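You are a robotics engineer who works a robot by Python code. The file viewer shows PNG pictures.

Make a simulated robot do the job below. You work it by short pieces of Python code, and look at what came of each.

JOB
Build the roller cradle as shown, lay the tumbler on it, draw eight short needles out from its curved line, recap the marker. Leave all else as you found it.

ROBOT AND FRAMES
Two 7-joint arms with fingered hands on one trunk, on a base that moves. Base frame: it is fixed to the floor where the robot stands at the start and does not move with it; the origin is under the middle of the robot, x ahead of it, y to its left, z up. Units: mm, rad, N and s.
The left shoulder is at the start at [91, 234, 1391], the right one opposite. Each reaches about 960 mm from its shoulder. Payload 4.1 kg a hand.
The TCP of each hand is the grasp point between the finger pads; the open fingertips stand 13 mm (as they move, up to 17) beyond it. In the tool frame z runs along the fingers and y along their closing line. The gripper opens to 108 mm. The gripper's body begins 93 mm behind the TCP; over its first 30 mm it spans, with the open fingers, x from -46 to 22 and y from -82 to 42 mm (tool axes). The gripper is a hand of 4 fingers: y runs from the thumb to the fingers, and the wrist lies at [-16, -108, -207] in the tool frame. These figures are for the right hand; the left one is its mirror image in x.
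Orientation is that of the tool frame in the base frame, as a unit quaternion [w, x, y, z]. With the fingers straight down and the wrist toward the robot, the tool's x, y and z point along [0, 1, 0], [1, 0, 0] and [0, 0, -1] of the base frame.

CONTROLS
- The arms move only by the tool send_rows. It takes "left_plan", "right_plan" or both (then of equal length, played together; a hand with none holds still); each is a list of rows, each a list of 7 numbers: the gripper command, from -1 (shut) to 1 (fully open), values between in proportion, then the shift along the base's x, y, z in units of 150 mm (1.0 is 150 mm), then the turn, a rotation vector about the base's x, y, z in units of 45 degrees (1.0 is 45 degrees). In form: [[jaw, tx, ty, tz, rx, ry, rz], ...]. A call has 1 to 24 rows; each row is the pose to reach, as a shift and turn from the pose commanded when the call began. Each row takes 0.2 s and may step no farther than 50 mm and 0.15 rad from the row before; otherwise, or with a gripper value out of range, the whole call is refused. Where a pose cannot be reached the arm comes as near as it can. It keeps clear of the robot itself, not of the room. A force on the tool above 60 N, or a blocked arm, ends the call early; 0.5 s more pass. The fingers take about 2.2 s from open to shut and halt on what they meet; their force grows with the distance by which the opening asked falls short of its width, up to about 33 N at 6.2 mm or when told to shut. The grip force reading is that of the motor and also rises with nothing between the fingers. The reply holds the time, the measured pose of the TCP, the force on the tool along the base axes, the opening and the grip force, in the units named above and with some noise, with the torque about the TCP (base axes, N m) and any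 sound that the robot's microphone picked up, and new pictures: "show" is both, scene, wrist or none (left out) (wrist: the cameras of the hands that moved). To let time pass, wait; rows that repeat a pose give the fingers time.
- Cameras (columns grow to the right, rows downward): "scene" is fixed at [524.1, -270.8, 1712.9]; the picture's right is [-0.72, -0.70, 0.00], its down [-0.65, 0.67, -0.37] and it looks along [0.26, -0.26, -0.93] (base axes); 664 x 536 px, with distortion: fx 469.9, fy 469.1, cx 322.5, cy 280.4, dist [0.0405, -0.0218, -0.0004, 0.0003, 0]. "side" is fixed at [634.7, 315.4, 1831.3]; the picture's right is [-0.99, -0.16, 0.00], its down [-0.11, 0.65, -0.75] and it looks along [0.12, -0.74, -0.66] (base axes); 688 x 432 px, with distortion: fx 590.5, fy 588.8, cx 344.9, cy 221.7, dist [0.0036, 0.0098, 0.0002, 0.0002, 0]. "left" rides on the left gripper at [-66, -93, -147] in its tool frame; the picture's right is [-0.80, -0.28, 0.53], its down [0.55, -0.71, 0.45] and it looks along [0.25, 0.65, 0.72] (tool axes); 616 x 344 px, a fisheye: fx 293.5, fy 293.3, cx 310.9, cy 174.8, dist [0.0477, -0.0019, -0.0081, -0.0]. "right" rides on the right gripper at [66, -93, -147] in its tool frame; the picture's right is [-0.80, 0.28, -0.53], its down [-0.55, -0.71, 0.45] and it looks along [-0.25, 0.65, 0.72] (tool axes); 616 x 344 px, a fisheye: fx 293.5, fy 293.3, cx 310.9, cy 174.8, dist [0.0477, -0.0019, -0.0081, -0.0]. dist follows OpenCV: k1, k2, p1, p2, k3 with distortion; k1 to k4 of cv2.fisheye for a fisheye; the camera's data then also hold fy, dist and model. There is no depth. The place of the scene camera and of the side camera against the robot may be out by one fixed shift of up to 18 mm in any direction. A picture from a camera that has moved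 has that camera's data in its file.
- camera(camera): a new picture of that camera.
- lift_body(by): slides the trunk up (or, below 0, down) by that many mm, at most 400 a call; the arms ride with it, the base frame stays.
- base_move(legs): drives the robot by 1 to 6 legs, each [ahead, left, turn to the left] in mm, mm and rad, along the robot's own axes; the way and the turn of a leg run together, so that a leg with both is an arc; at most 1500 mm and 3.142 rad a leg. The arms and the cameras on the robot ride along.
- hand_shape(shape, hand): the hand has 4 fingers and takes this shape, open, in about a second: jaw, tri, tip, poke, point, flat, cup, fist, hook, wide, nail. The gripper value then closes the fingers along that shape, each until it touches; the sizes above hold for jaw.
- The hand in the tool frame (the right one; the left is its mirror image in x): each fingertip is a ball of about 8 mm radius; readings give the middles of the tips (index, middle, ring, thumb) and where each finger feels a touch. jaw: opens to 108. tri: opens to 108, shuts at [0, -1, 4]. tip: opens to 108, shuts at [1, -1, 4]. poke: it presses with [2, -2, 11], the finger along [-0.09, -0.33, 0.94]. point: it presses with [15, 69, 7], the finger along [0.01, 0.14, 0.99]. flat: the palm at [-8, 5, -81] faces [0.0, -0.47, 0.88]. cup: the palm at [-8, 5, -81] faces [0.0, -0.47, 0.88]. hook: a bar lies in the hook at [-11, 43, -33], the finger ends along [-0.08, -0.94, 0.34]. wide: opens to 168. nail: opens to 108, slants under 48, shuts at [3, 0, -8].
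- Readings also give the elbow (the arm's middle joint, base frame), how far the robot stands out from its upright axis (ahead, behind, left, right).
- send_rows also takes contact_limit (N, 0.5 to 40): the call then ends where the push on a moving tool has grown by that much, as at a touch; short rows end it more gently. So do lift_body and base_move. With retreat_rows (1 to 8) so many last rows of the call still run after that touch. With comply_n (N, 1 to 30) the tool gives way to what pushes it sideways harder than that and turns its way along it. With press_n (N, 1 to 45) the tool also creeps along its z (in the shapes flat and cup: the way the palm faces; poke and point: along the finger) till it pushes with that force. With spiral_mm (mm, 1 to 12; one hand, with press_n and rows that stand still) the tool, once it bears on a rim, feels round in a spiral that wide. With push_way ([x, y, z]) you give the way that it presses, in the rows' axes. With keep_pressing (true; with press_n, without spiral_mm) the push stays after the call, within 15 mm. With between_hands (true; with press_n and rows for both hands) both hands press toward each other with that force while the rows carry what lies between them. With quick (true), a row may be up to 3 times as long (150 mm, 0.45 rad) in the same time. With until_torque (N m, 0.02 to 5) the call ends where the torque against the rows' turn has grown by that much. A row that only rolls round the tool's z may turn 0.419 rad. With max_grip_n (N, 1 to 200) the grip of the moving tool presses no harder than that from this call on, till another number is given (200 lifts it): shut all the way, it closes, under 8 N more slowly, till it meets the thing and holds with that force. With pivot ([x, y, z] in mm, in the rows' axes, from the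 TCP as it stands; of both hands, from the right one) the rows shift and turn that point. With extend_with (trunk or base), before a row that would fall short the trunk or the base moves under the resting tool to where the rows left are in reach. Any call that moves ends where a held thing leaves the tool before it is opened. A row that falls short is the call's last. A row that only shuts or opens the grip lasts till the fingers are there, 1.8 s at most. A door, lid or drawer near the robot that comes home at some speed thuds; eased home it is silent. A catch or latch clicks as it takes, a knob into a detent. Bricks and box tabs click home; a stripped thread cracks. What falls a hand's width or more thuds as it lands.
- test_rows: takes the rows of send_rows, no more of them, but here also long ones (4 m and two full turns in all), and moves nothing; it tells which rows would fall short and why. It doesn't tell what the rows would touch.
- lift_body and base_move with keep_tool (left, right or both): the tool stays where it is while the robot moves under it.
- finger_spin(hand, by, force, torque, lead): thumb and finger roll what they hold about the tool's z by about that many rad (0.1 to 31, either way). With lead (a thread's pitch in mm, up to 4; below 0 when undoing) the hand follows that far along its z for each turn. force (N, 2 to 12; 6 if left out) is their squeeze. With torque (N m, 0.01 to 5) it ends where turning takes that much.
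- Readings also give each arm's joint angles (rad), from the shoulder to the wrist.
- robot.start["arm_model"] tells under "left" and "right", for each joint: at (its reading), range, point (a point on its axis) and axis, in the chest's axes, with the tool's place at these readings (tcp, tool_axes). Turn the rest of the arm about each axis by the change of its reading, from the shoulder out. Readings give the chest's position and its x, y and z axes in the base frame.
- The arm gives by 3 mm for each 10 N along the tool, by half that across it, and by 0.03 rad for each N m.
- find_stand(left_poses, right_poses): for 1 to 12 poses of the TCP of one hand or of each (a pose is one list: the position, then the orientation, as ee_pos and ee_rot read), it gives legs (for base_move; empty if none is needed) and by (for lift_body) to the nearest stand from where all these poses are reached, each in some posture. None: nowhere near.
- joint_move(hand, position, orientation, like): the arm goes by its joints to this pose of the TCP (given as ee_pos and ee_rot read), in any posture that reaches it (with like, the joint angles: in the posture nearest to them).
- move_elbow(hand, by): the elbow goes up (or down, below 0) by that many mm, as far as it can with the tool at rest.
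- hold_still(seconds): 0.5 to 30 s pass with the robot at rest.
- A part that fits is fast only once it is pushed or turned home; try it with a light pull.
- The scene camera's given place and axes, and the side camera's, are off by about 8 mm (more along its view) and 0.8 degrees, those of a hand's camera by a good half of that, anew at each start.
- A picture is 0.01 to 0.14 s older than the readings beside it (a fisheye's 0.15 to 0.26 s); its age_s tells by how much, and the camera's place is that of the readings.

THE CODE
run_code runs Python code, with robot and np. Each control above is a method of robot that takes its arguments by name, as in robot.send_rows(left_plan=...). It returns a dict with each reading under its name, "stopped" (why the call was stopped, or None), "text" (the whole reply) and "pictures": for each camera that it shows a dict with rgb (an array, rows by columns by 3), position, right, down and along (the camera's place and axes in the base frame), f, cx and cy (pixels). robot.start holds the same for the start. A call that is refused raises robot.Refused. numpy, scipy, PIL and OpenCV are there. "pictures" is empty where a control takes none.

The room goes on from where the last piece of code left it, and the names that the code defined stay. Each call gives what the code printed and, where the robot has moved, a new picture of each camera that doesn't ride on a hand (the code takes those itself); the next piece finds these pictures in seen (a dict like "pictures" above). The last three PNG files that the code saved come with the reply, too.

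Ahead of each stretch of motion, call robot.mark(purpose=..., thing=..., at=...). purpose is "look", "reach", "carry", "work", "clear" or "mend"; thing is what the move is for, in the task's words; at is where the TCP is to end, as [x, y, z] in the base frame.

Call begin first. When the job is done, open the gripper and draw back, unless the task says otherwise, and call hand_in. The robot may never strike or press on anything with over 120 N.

Request:
begin()

```text
The code runs in /workdir/runs/start0.
t: 0.0
left_ee_pos: [661.6, -72.6, 1024.6]
left_ee_rot: [-0.001, 0.707, 0.707, 0.0]
left_force: [-0.3, -0.6, -0.3]
left_moment: [-0.01, -0.01, 0.0]
left_width: 107.4
left_gripper_force: 0.1
left_shape: jaw
left_fingertips: [[-8.0, 61.1, 3.9], [10.4, 61.4, 4.1], [28.3, 62.6, -0.6], [6.6, -60.8, 1.8]]
left_joint angles: [1.382, 0.386, -1.382, 1.374, -2.346, 1.255, -1.73]
left_elbow: [467.4, 254.2, 1329.8]
right_ee_pos: [432.7, -506.8, 968.3]
right_ee_rot: [-0.001, 0.707, 0.707, 0.001]
right_force: [-0.2, 0.2, 0.0]
right_moment: [0.01, -0.06, -0.01]
right_width: 107.6
right_gripper_force: 0.1
right_shape: jaw
right_fingertips: [[8.9, 61.4, 3.5], [-10.3, 62.3, 3.9], [-28.1, 61.7, 0.1], [-6.7, -60.6, 2.1]]
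right_joint angles: [-0.237, 0.567, 0.3, 2.18, 0.653, -1.358, 0.044]
right_elbow: [8.6, -451.5, 1062.5]
trunk travel left (down, up): [-881.0, 59.0]
robot x, y, heading: [1.4, -2.0, 0.002]
stands out: [743.0, 289.0, 324.0, 561.0]
chest position: [5.1, -1.5, 1374.2]
chest axes: [[1.0, 0.0, -0.0033], [0.0, 1.0, 0.0018], [0.0033, -0.0018, 1.0]]
at 0 s; pictures: scene, side
```

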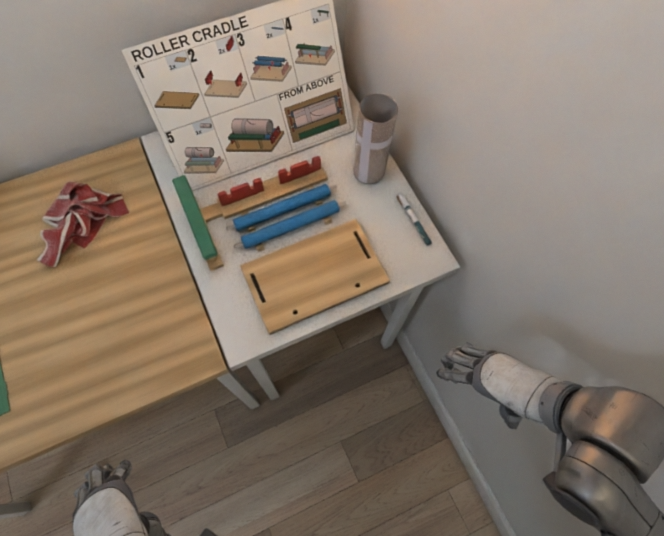

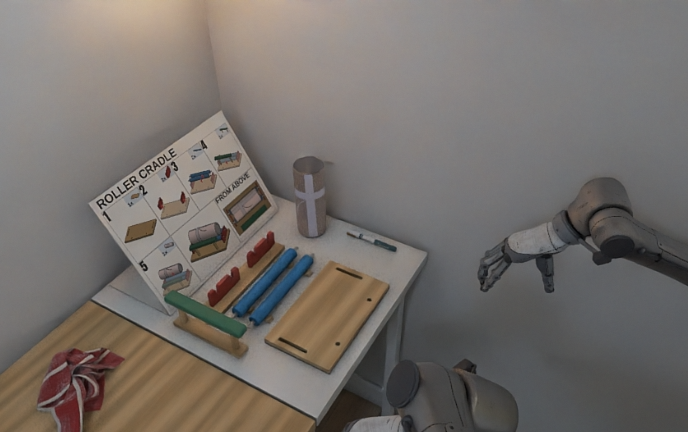

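```python
import cv2, numpy as np
from PIL import Image
print(robot.start.keys())
P=robot.start['pictures']
for k,v in P.items():
    print(k,{a:b for a,b in v.items() if a!='rgb'}, v['rgb'].shape)
def crop(img,x0,y0,x1,y1,s,name):
    im=Image.fromarray(img[y0:y1,x0:x1]).resize((int((x1-x0)*s),int((y1-y0)*s)),Image.BICUBIC); im.save(name)
crop(P['scene']['rgb'],110,0,370,200,5,'a.png')
crop(P['scene']['rgb'],160,80,470,350,4,'b.png')
crop(P['side']['rgb'],80,100,440,390,4,'c.png')
print(robot.start['arm_model'])
```

```text
dict_keys(['stopped', 'text', 't', 'left_ee_pos', 'left_ee_rot', 'left_force', 'left_moment', 'left_width', 'left_gripper_force', 'left_shape', 'left_fingertips', 'left_joint angles', 'left_elbow', 'right_ee_pos', 'right_ee_rot', 'right_force', 'right_moment', 'right_width', 'right_gripper_force', 'right_shape', 'right_fingertips', 'right_joint angles', 'right_elbow', 'trunk travel left (down, up)', 'robot x, y, heading', 'stands out', 'chest position', 'chest axes', 'pictures', 'arm_model'])
scene {'position': array([ 524.1, -270.8, 1712.9]), 'right': array([-0.7173, -0.6968,  0.    ]), 'down': array([-0.6478,  0.6668, -0.3685]), 'along': array([ 0.2568, -0.2643, -0.9296]), 'f': 469.9, 'cx': 322.5, 'cy': 280.4, 'fy': 469.1, 'dist': array([ 0.0405, -0.0218, -0.0004,  0.0003,  0.    ]), 'model': 'radial', 'age_s': 0.034} (536, 664, 3)
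right {'position': array([ 339.9, -443.3, 1117.4]), 'right': array([ 0.284 , -0.799 ,  0.5301]), 'down': array([-0.7057, -0.5484, -0.4485]), 'along': array([ 0.6491, -0.2468, -0.7196]), 'f': 293.5, 'cx': 310.9, 'cy': 174.8, 'fy': 293.3, 'dist': array([ 0.0477, -0.0019, -0.0081, -0.    ]), 'model': 'fisheye', 'age_s': 0.217} (344, 616, 3)
left {'position': array([ 570.3, -138.7, 1173. ]), 'right': array([-0.2827, -0.7977, -0.5328]), 'down': array([-0.7063,  0.5489, -0.447 ]), 'along': array([ 0.6491,  0.2499, -0.7186]), 'f': 293.5, 'cx': 310.9, 'cy': 174.8, 'fy': 293.3, 'dist': array([ 0.0477, -0.0019, -0.0081, -0.    ]), 'model': 'fisheye', 'age_s': 0.194} (344, 616, 3)
side {'position': array([ 634.7,  315.4, 1831.3]), 'right': array([-0.9869, -0.1614,  0.    ]), 'down': array([-0.1064,  0.6504, -0.7521]), 'along': array([ 0.1214, -0.7422, -0.6591]), 'f': 590.5, 'cx': 344.9, 'cy': 221.7, 'fy': 588.8, 'dist': array([0.0036, 0.0098, 0.0002, 0.0002, 0.    ]), 'model': 'radial', 'age_s': 0.025} (432, 688, 3)
{'left': {'at': [1.38195, 0.38589, -1.38195, 1.37427, -2.34555, 1.25542, -1.72945], 'range': [[-1.15192, 2.96706], [-0.40143, 2.56563], [-2.56563, 2.56563], [0.03491, 2.51327], [-2.86234, 2.86234], [-2.00713, 2.00713], [-3.00197, 3.00197]], 'point': [[65.5, 168.1, 0.2], [86.8, 236.5, 17.1], [199.2, 252.2, -0.2], [465.4, 257.8, -44.5], [527.4, 168.9, -64.5], [545.2, -52.3, -137.8], [578.6, -52.4, -181.5]], 'axis': [[0.001, -0.9559, -0.2938], [0.1846, -0.2886, 0.9395], [-0.9791, -0.137, 0.1503], [-0.1653, 0.1056, -0.9806], [-0.3074, 0.9392, 0.1529], [0.7852, 0.1596, 0.5983], [-0.6063, 0.0022, 0.7952]], 'slides': [False, False, False, False, False, False, False], 'tcp': [654.6, -69.1, -344.1], 'tool_axes': [[0.0001, 1.0, -0.0028], [1.0, -0.0001, 0.0057], [0.0057, -0.0028,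 -1.0]]}, 'right': {'at': [-0.23719, 0.56688, 0.3002, 2.17922, 0.6531, -1.35717, 0.04346], 'range': [[-1.15192, 2.96706], [-0.40143, 2.56563], [-2.56563, 2.56563], [0.03491, 2.51327], [-2.86234, 2.86234], [-2.00713, 2.00713], [-3.00197, 3.00197]], 'point': [[65.5, -163.2, 0.8], [60.3, -236.7, 1.5], [34.6, -297.6, -92.4], [4.5, -449.7, -313.3], [111.4, -464.6, -290.7], [316.8, -519.9, -193.8], [350.1, -520.0, -237.6]], 'axis': [[-0.001, -0.9548, 0.2972], [-0.9728, 0.0698, 0.2211], [-0.2239, -0.5304, -0.8176], [-0.2302, -0.7864, 0.5732], [0.905, 0.0435, 0.4231], [0.0346, -0.999, 0.0288], [0.6061, -0.002, -0.7954]], 'slides': [False, False, False, False, False, False, False], 'tcp': [426.1, -504.2, -400.3], 'tool_axes': [[0.0, 1.0, -0.0024], [1.0, 0.0, 0.0054], [0.0054, -0.0024, -1.0]]}}
at 0 s; pictures: a.png, b.png, c.png
```

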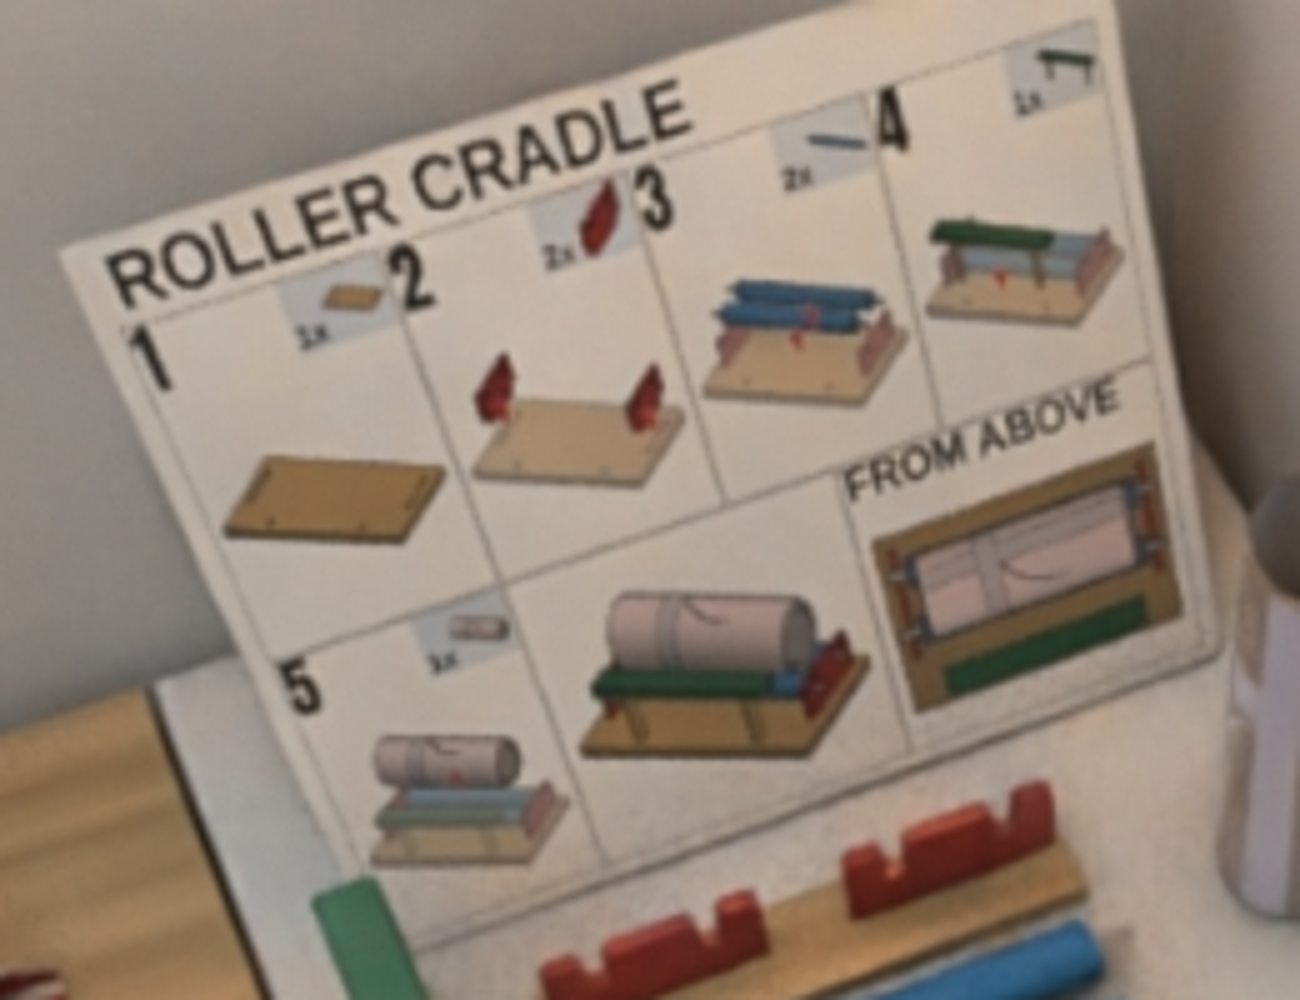

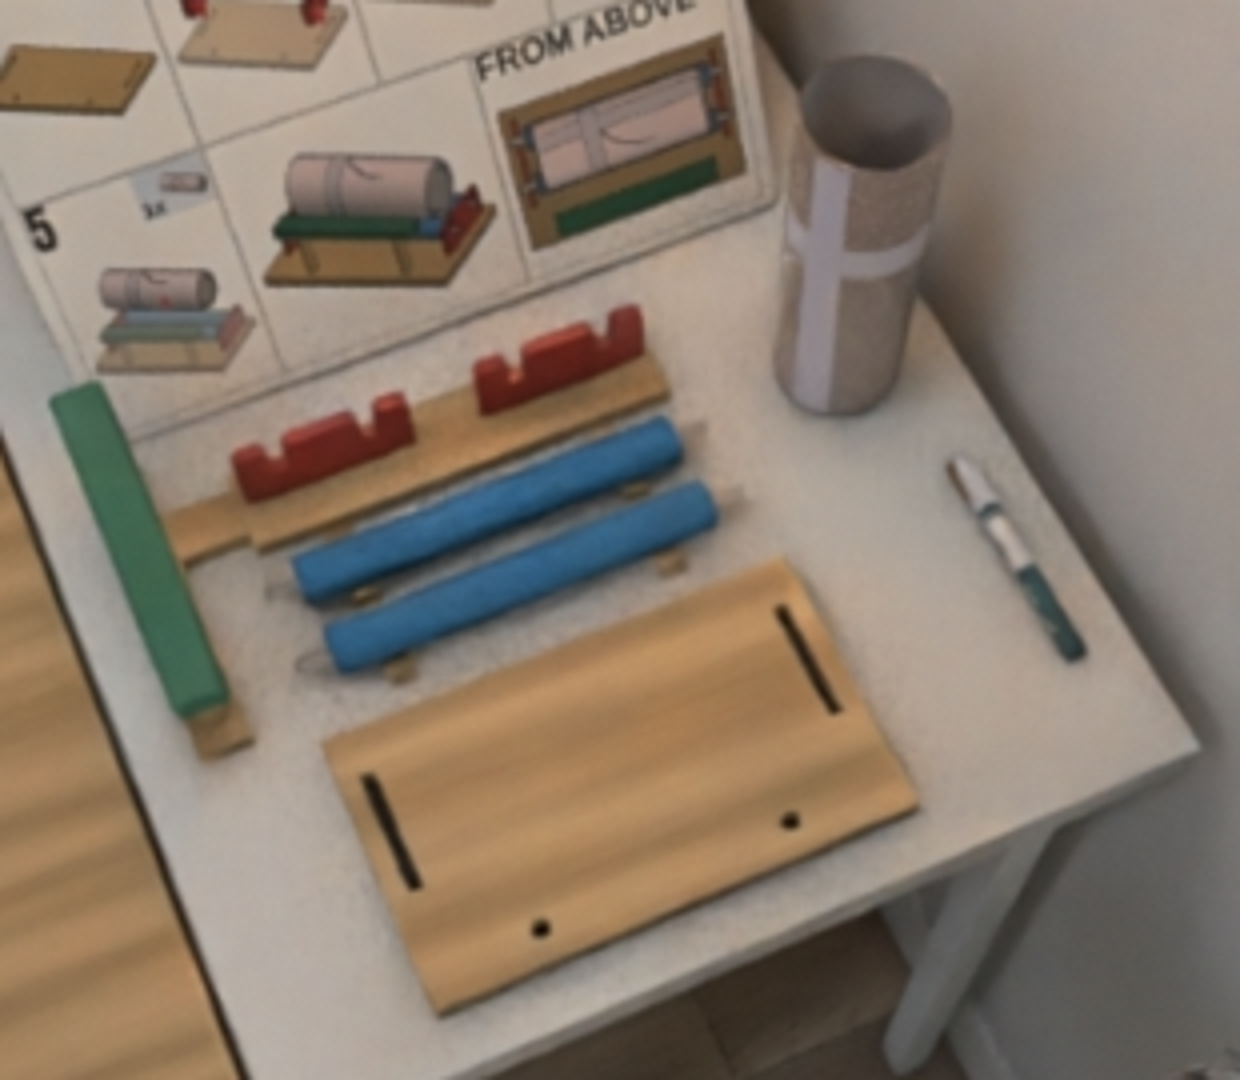

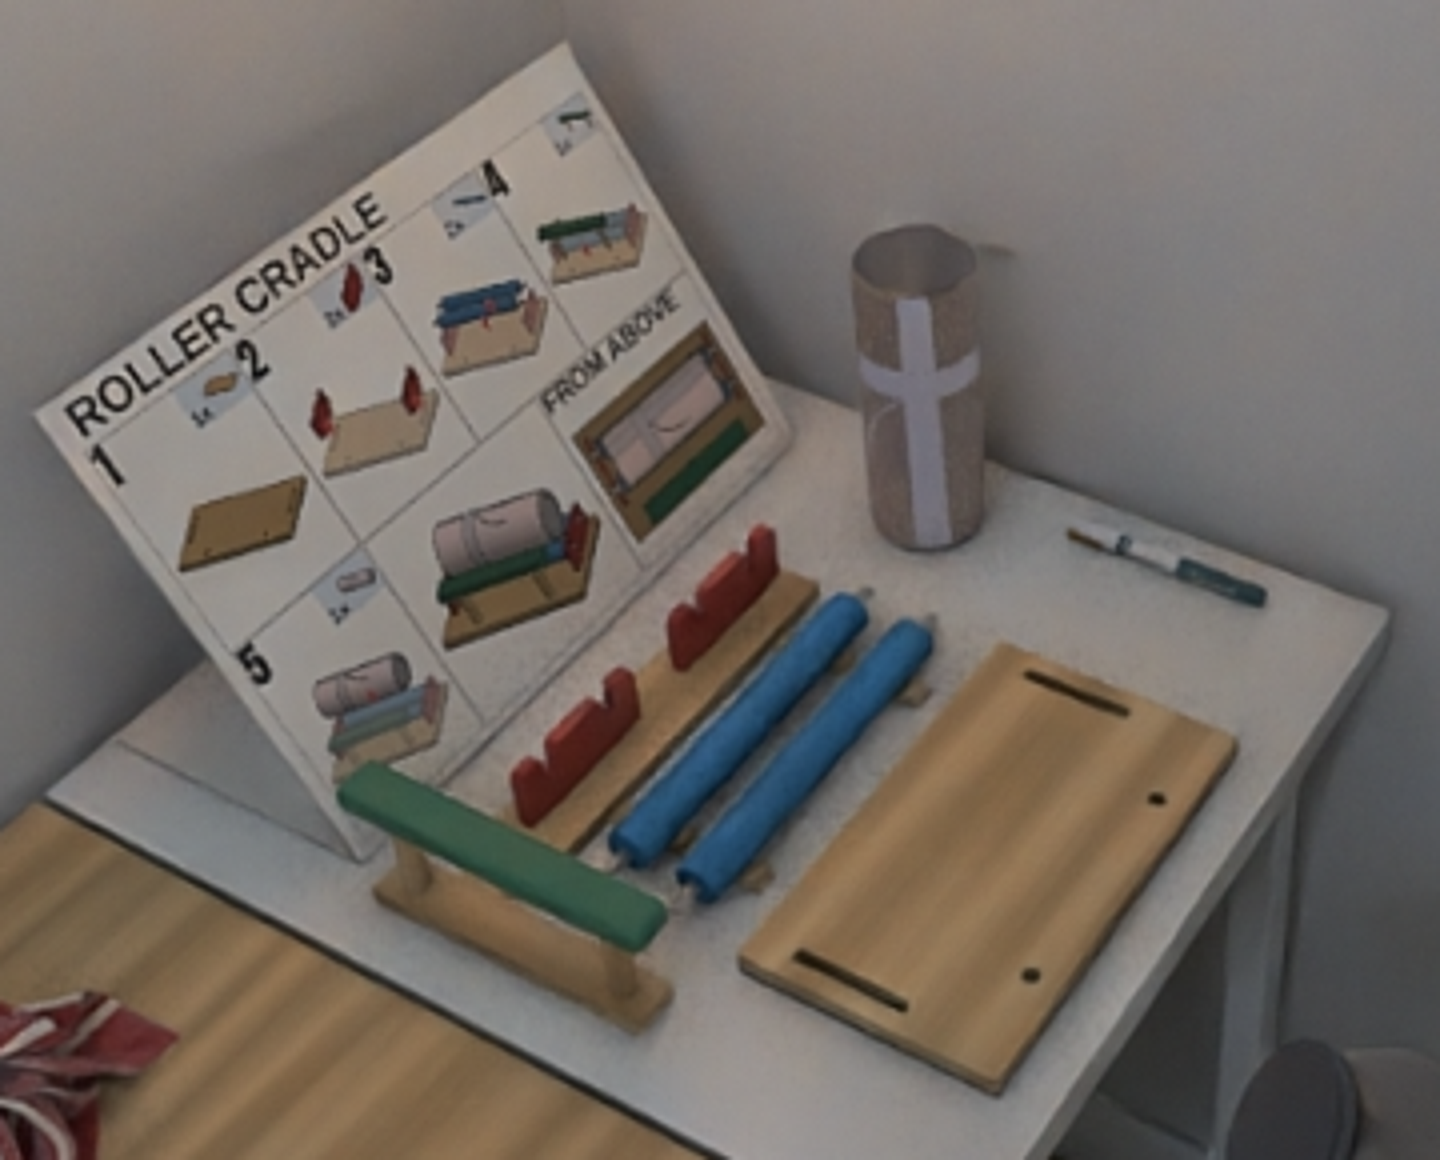

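```python
import time
def grab(cam,n=6):
    ims=[]
    for i in range(n):
        r=robot.camera(camera=cam)
        p=r['pictures'][cam]; ims.append(p['rgb'].astype(np.float32))
    q=dict(p); q['rgb']=np.clip(np.mean(ims,0)+.5,0,255).astype(np.uint8); q['raw']=ims
    return q
S0=grab('scene',10); D0=grab('side',10); R0=grab('right',3); L0=grab('left',3)
print([np.abs(S0['raw'][i]-S0['raw'][0]).mean() for i in range(10)])
crop(R0['rgb'],0,0,616,344,2,'a.png')
crop(L0['rgb'],0,0,616,344,2,'b.png')
crop(S0['rgb'],160,80,470,350,4,'c.png')
print(robot.camera(camera='scene')['text'])
```

```text
[np.float32(0.0), np.float32(0.80107), np.float32(0.8016881), np.float32(0.8003085), np.float32(0.80166185), np.float32(0.7993953), np.float32(0.801025), np.float32(0.80116546), np.float32(0.80104375), np.float32(0.79937285)]
taken
at 0 s; pictures: a.png, b.png, c.png
```

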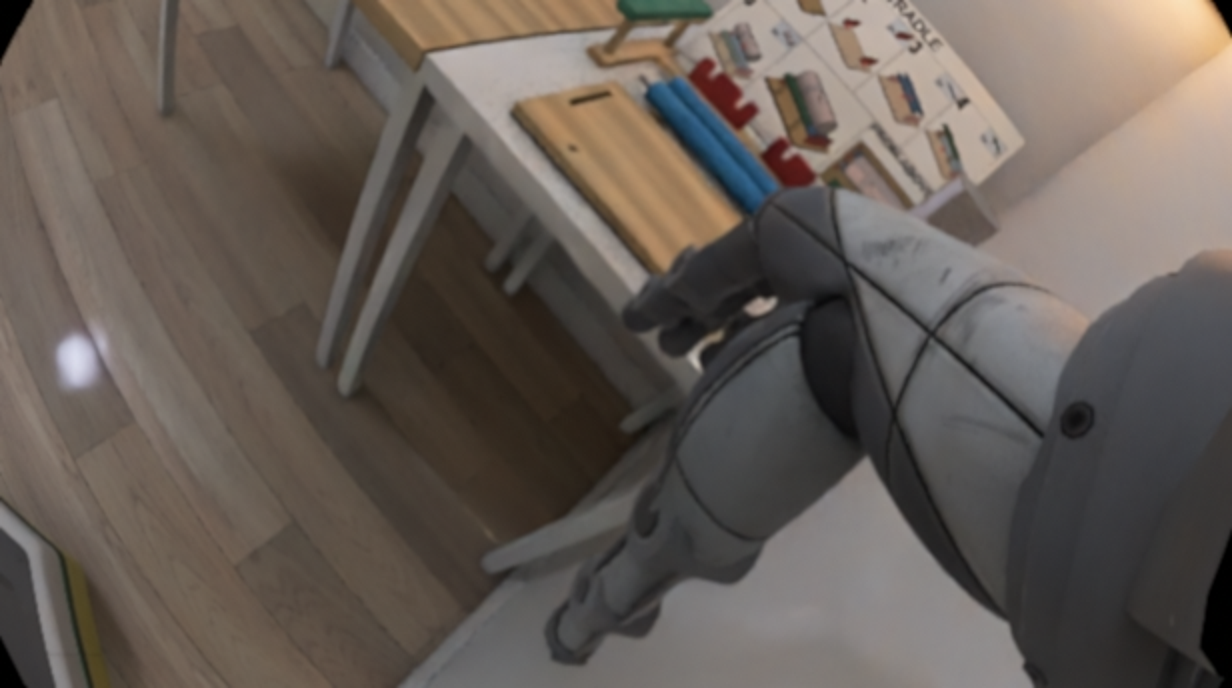

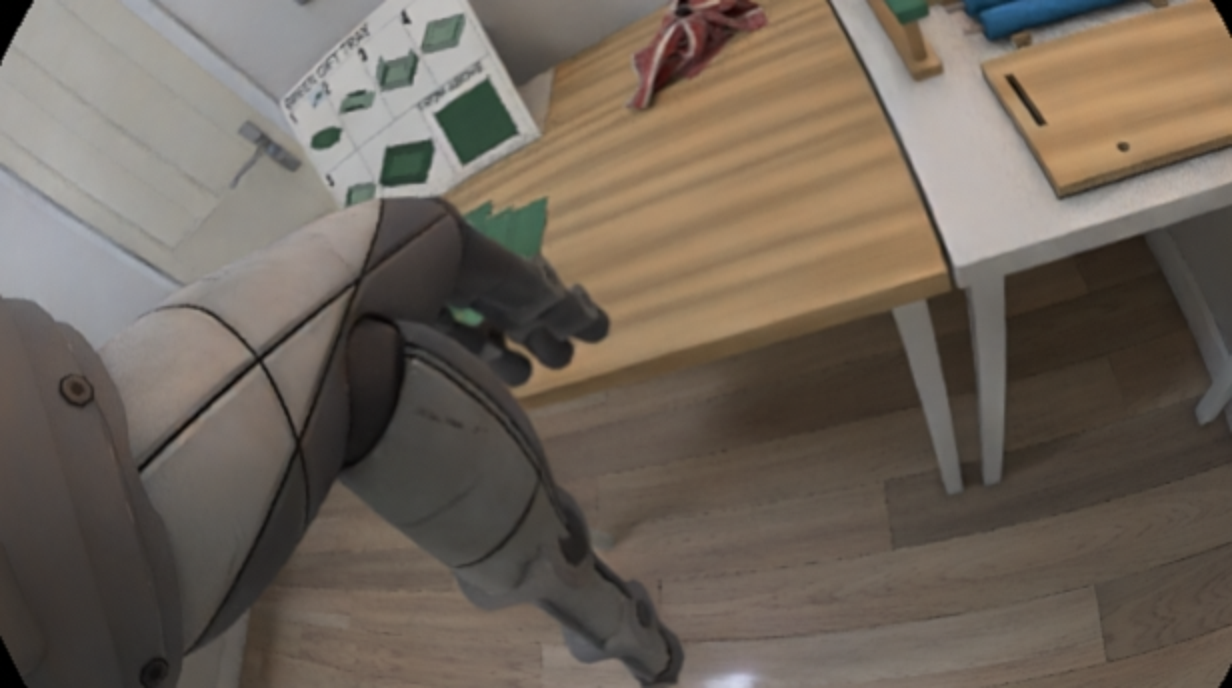

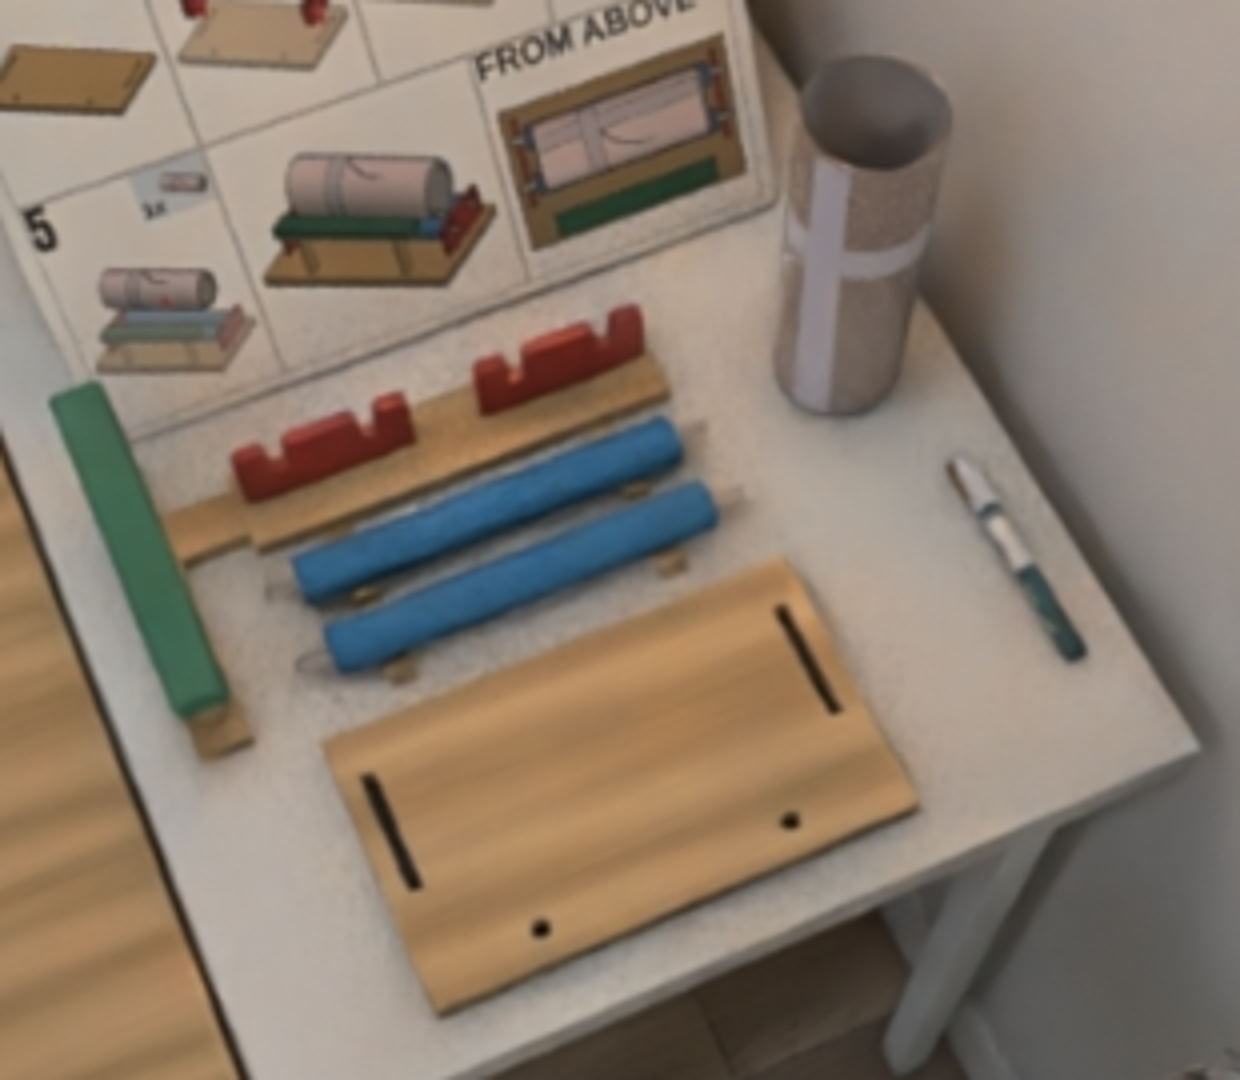

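```python
from scipy.spatial.transform import Rotation as Rot
from scipy.optimize import least_squares
from PIL import ImageDraw
def camR(c): 
    M=np.array([c['right'],c['down'],c['along']],float); u,s,vt=np.linalg.svd(M); return u@vt
def proj(c,X):
    X=np.atleast_2d(np.array(X,float)); Y=(X-c['position'])@camR(c).T
    d=c['dist']
    if c['model']=='fisheye':
        r=np.hypot(Y[:,0],Y[:,1]); th=np.arctan2(r,Y[:,2])
        td=th*(1+d[0]*th**2+d[1]*th**4+d[2]*th**6+d[3]*th**8)
        x=Y[:,0]/np.maximum(r,1e-9)*td; y=Y[:,1]/np.maximum(r,1e-9)*td
    else:
        a=Y[:,0]/Y[:,2]; b=Y[:,1]/Y[:,2]; r2=a*a+b*b
        k=1+d[0]*r2+d[1]*r2**2+d[4]*r2**3
        x=a*k+2*d[2]*a*b+d[3]*(r2+2*a*a); y=b*k+d[2]*(r2+2*b*b)+2*d[3]*a*b
    return np.stack([c['f']*x+c['cx'],c['fy']*y+c['cy']],1)
def ray(c,uv):
    x=(uv[0]-c['cx'])/c['f']; y=(uv[1]-c['cy'])/c['fy']; d=c['dist']
    if c['model']=='fisheye':
        td=np.hypot(x,y); th=td
        for i in range(20): th=td/(1+d[0]*th**2+d[1]*th**4+d[2]*th**6+d[3]*th**8)
        v=np.array([x/max(td,1e-9)*np.sin(th),y/max(td,1e-9)*np.sin(th),np.cos(th)])
    else:
        a,b=x,y
        for i in range(20):
            r2=a*a+b*b; k=1+d[0]*r2+d[1]*r2**2+d[4]*r2**3
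            a=(x-2*d[2]*a*b-d[3]*(r2+2*a*a))/k; b=(y-d[2]*(r2+2*b*b)-2*d[3]*a*b)/k
        v=np.array([a,b,1.]); v/=np.linalg.norm(v)
    return camR(c).T@v
def onz(c,uv,z):
    d=ray(c,uv); return c['position']+d*(z-c['position'][2])/d[2]
def tri(obs):
    A=np.zeros((3,3)); b=np.zeros(3)
    for c,uv in obs:
        d=ray(c,uv); M=np.eye(3)-np.outer(d,d); A+=M; b+=M@c['position']
    X=np.linalg.solve(A,b)
    return X,[np.round(proj(c,X)[0]-uv,1) for c,uv in obs]
def zoom(c,x0,y0,x1,y1,s,name,pts=None,grid=10,lines=None,gain=1.0):
    img=c['rgb'] if isinstance(c,dict) else c
    x0=max(0,int(x0));y0=max(0,int(y0));x1=min(img.shape[1],int(x1));y1=min(img.shape[0],int(y1))
    sub=np.clip(img[y0:y1,x0:x1].astype(np.float32)*gain,0,255).astype(np.uint8)
    im=Image.fromarray(sub).resize(((x1-x0)*s,(y1-y0)*s),Image.BICUBIC); d=ImageDraw.Draw(im)
    T=lambda u,v:((u-x0+.5)*s,(v-y0+.5)*s)
    if grid:
        for u in range((x0//grid+1)*grid,x1,grid):
            X=T(u,0)[0]; d.line([(X,0),(X,8)],fill=(255,255,0)); d.text((X-8,9),str(u),fill=(255,255,0))
            for v in range((y0//grid+1)*grid,y1,grid):
                X,Y=T(u,v); d.ellipse([X-1,Y-1,X+1,Y+1],fill=(255,255,0))
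        for v in range((y0//grid+1)*grid,y1,grid):
            Y=T(0,v)[1]; d.line([(0,Y),(8,Y)],fill=(255,255,0)); d.text((10,Y-5),str(v),fill=(255,255,0))
    if pts is not None:
        for u,v in pts:
            X,Y=T(u,v); d.line([(X-5,Y),(X+5,Y)],fill=(0,255,255)); d.line([(X,Y-5),(X,Y+5)],fill=(0,255,255))
    if lines is not None:
        for L in lines: d.line([T(u,v) for u,v in L],fill=(0,255,0))
    im.save(name)
zoom(S0,225,205,405,345,7,'a.png')
zoom(D0,255,250,400,385,8,'b.png')
zoom(L0,430,0,616,150,7,'c.png')
```

```text
at 0 s; pictures: a.png, b.png, c.png
```

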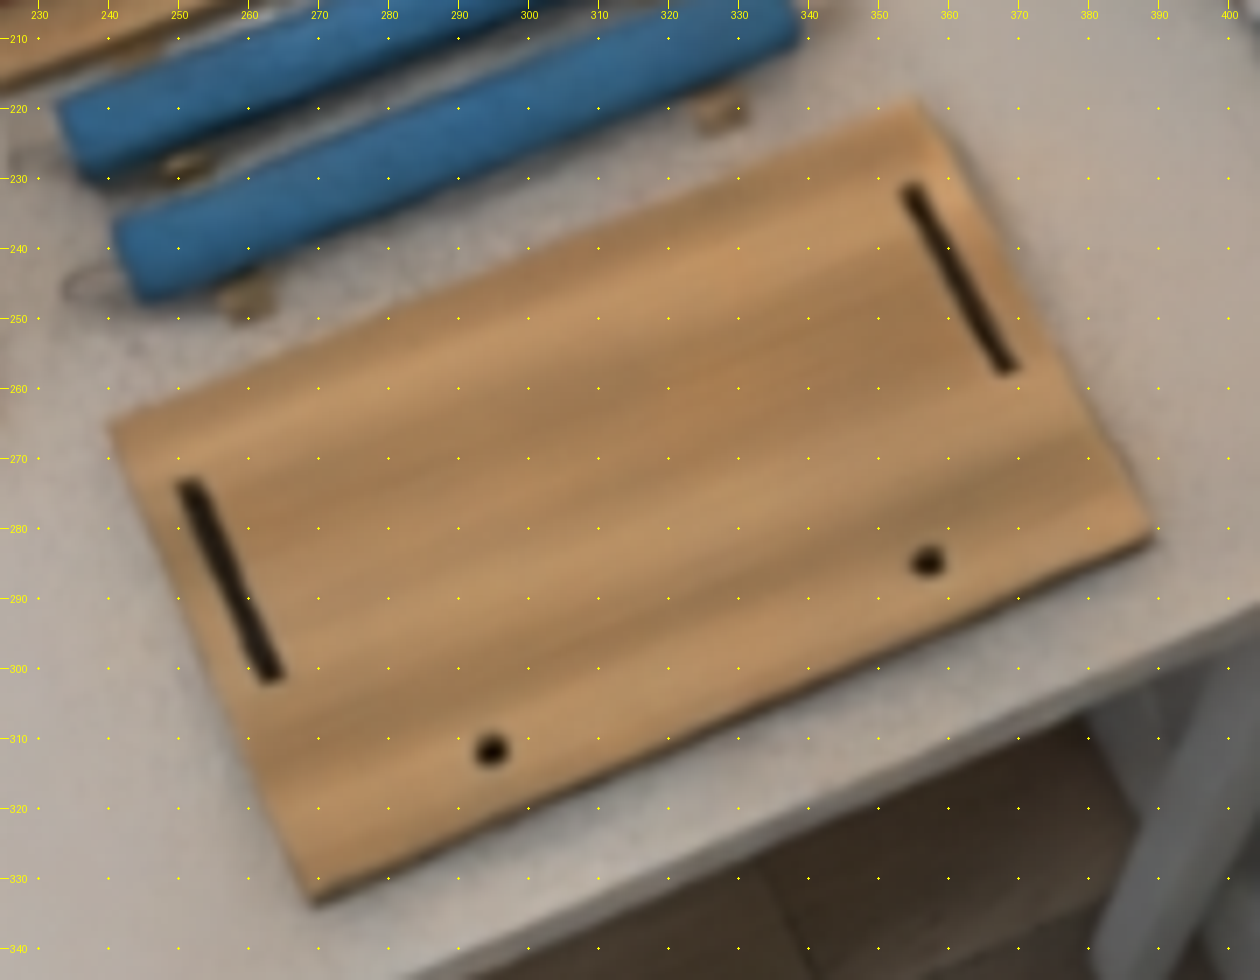

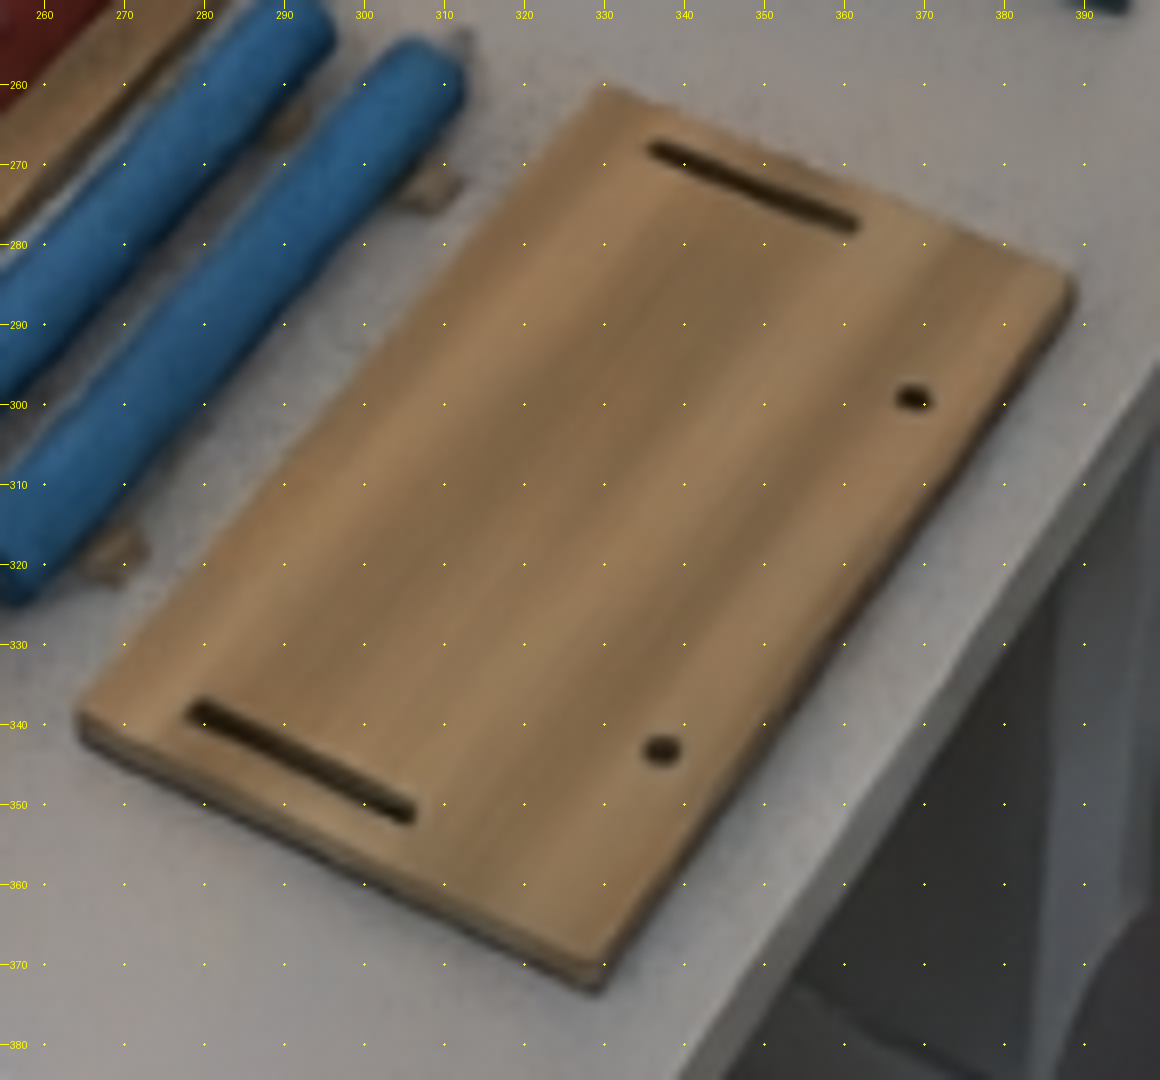

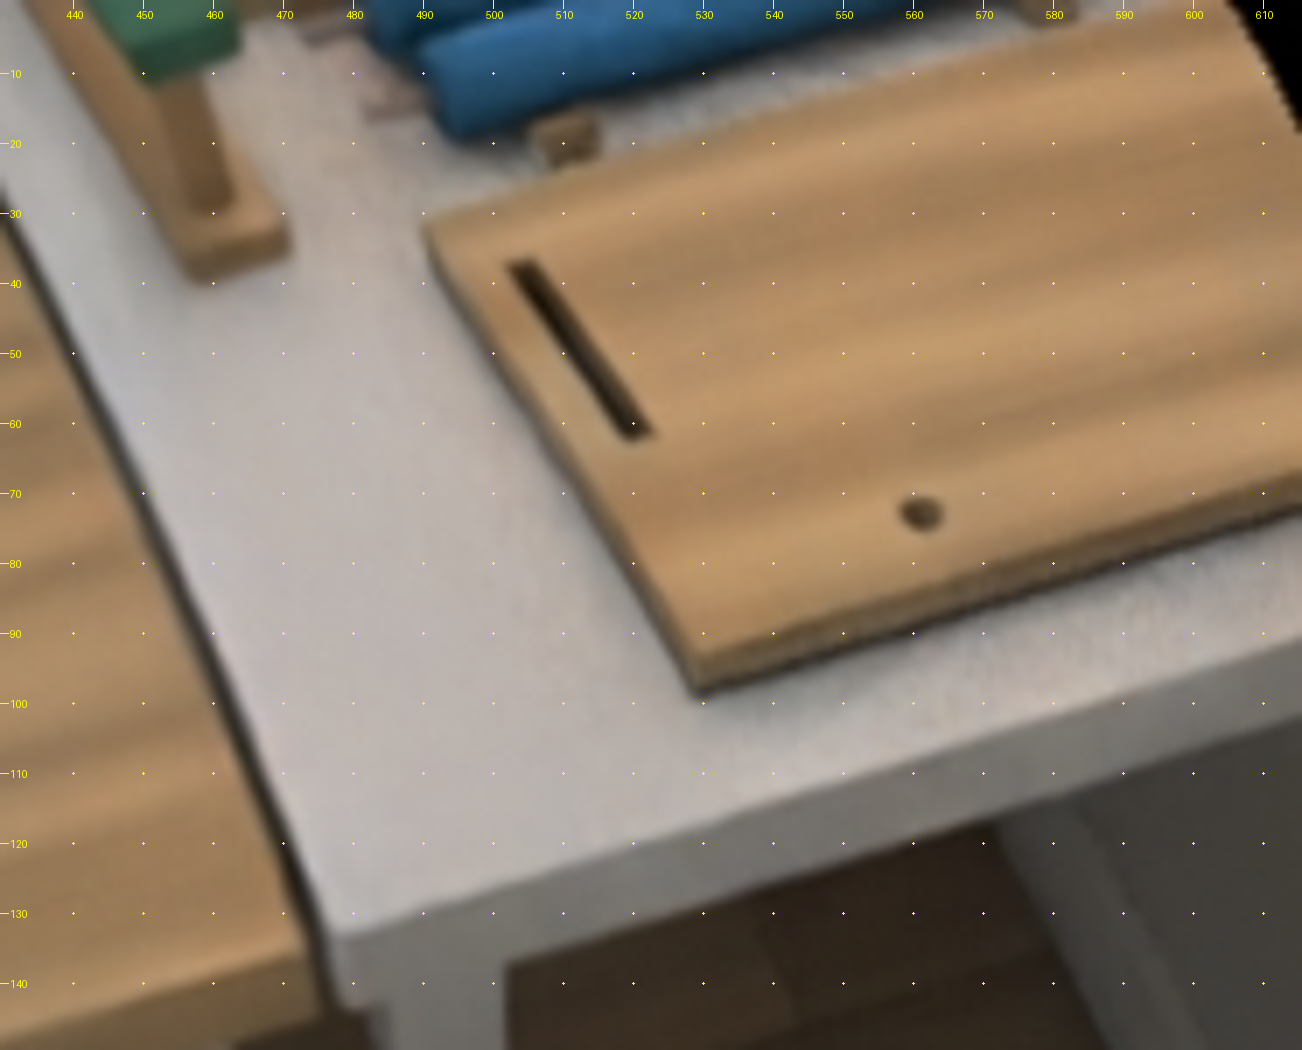

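```python
zoom(R0,200,0,420,150,6,'a.png')
zoom(S0,165,145,350,280,7,'b.png')
zoom(D0,155,220,320,365,8,'c.png')
```

```text
at 0 s; pictures: a.png, b.png, c.png
```

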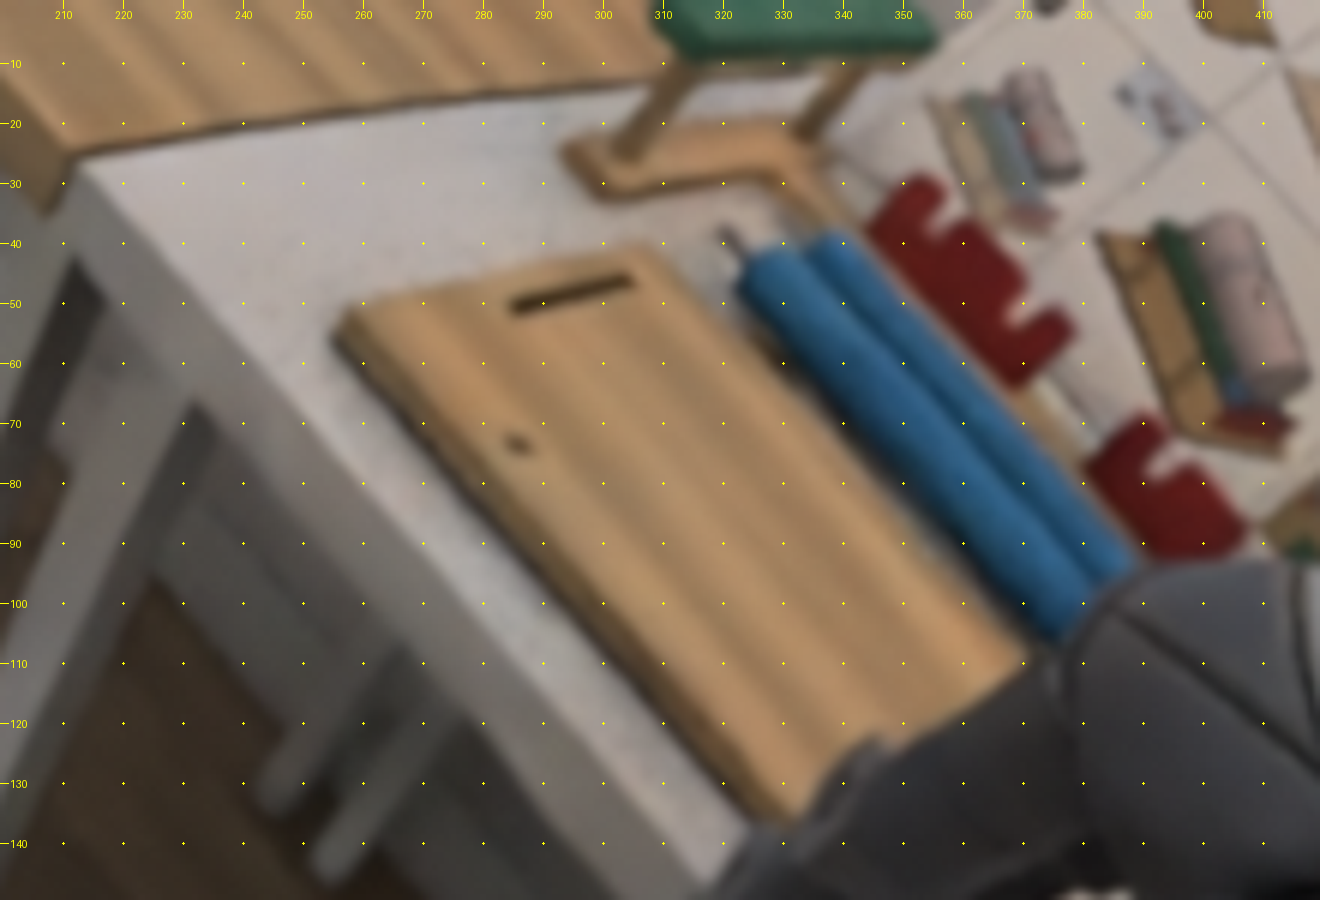

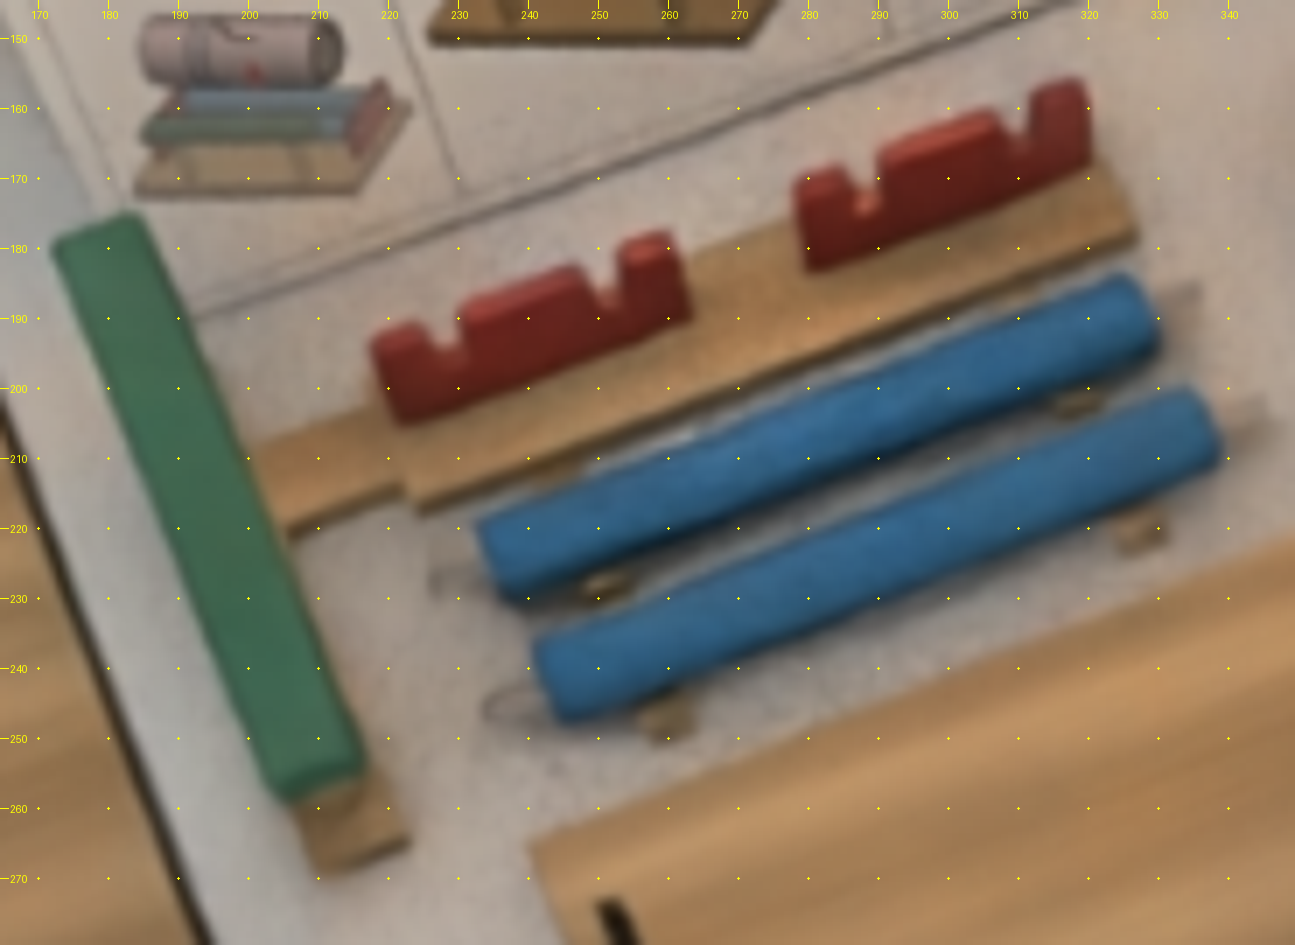

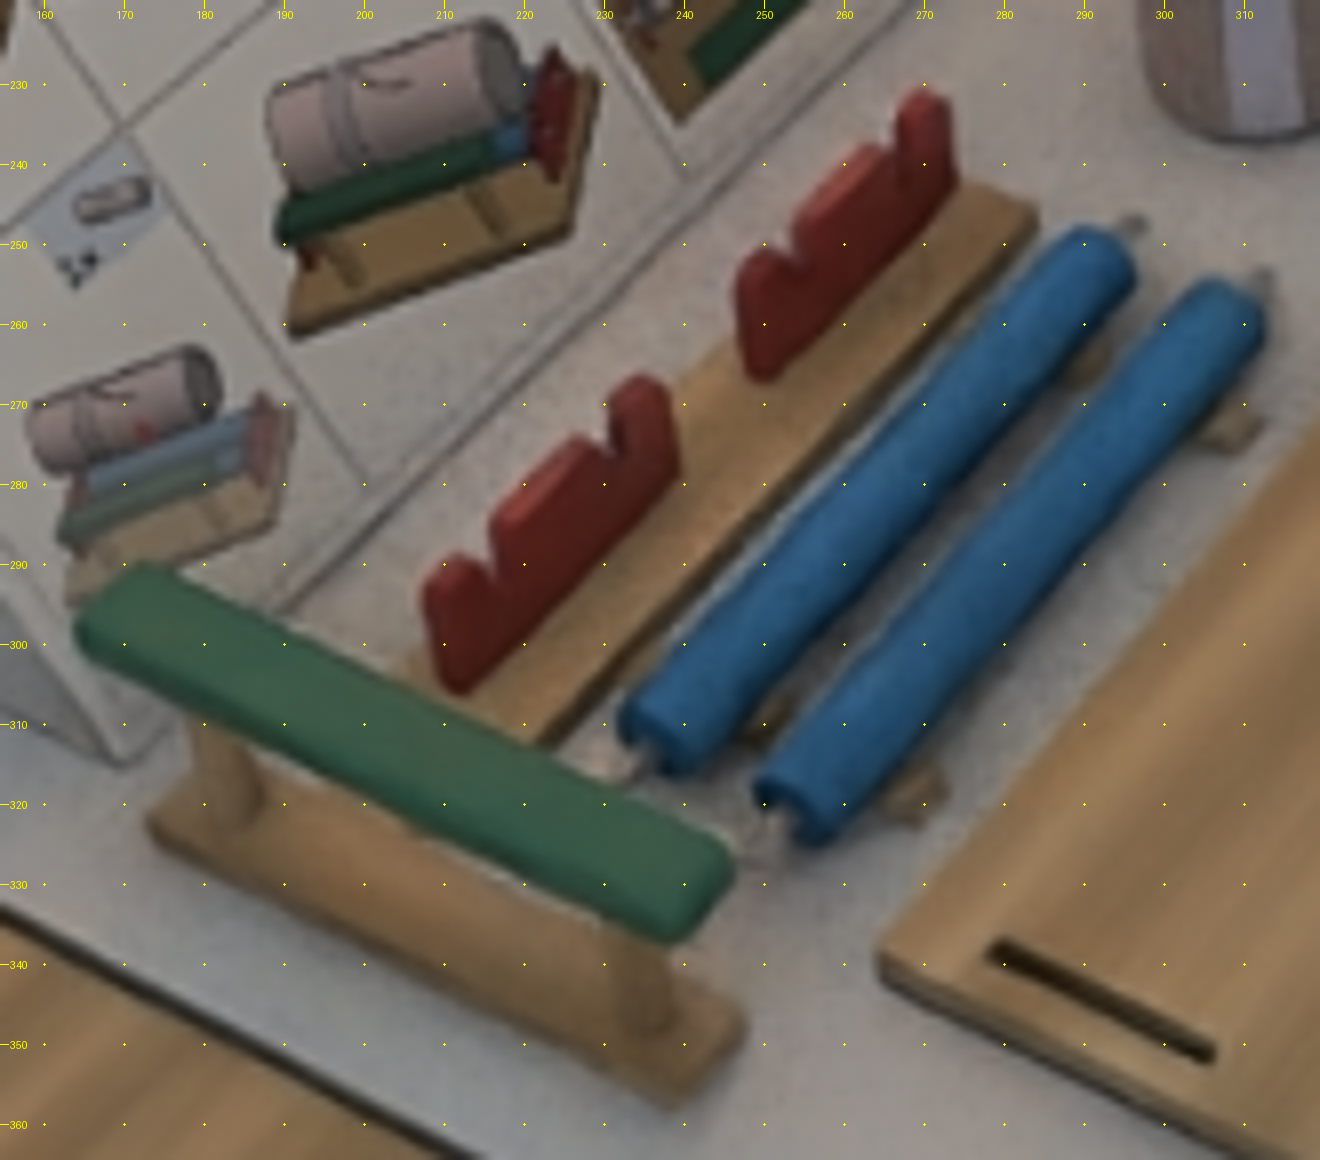

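```python
zoom(S0,340,85,470,280,6,'a.png')
zoom(D0,280,145,440,270,8,'b.png',gain=1.3)
zoom(S0,385,185,445,255,16,'c.png',grid=5)
```

```text
at 0 s; pictures: a.png, b.png, c.png
```

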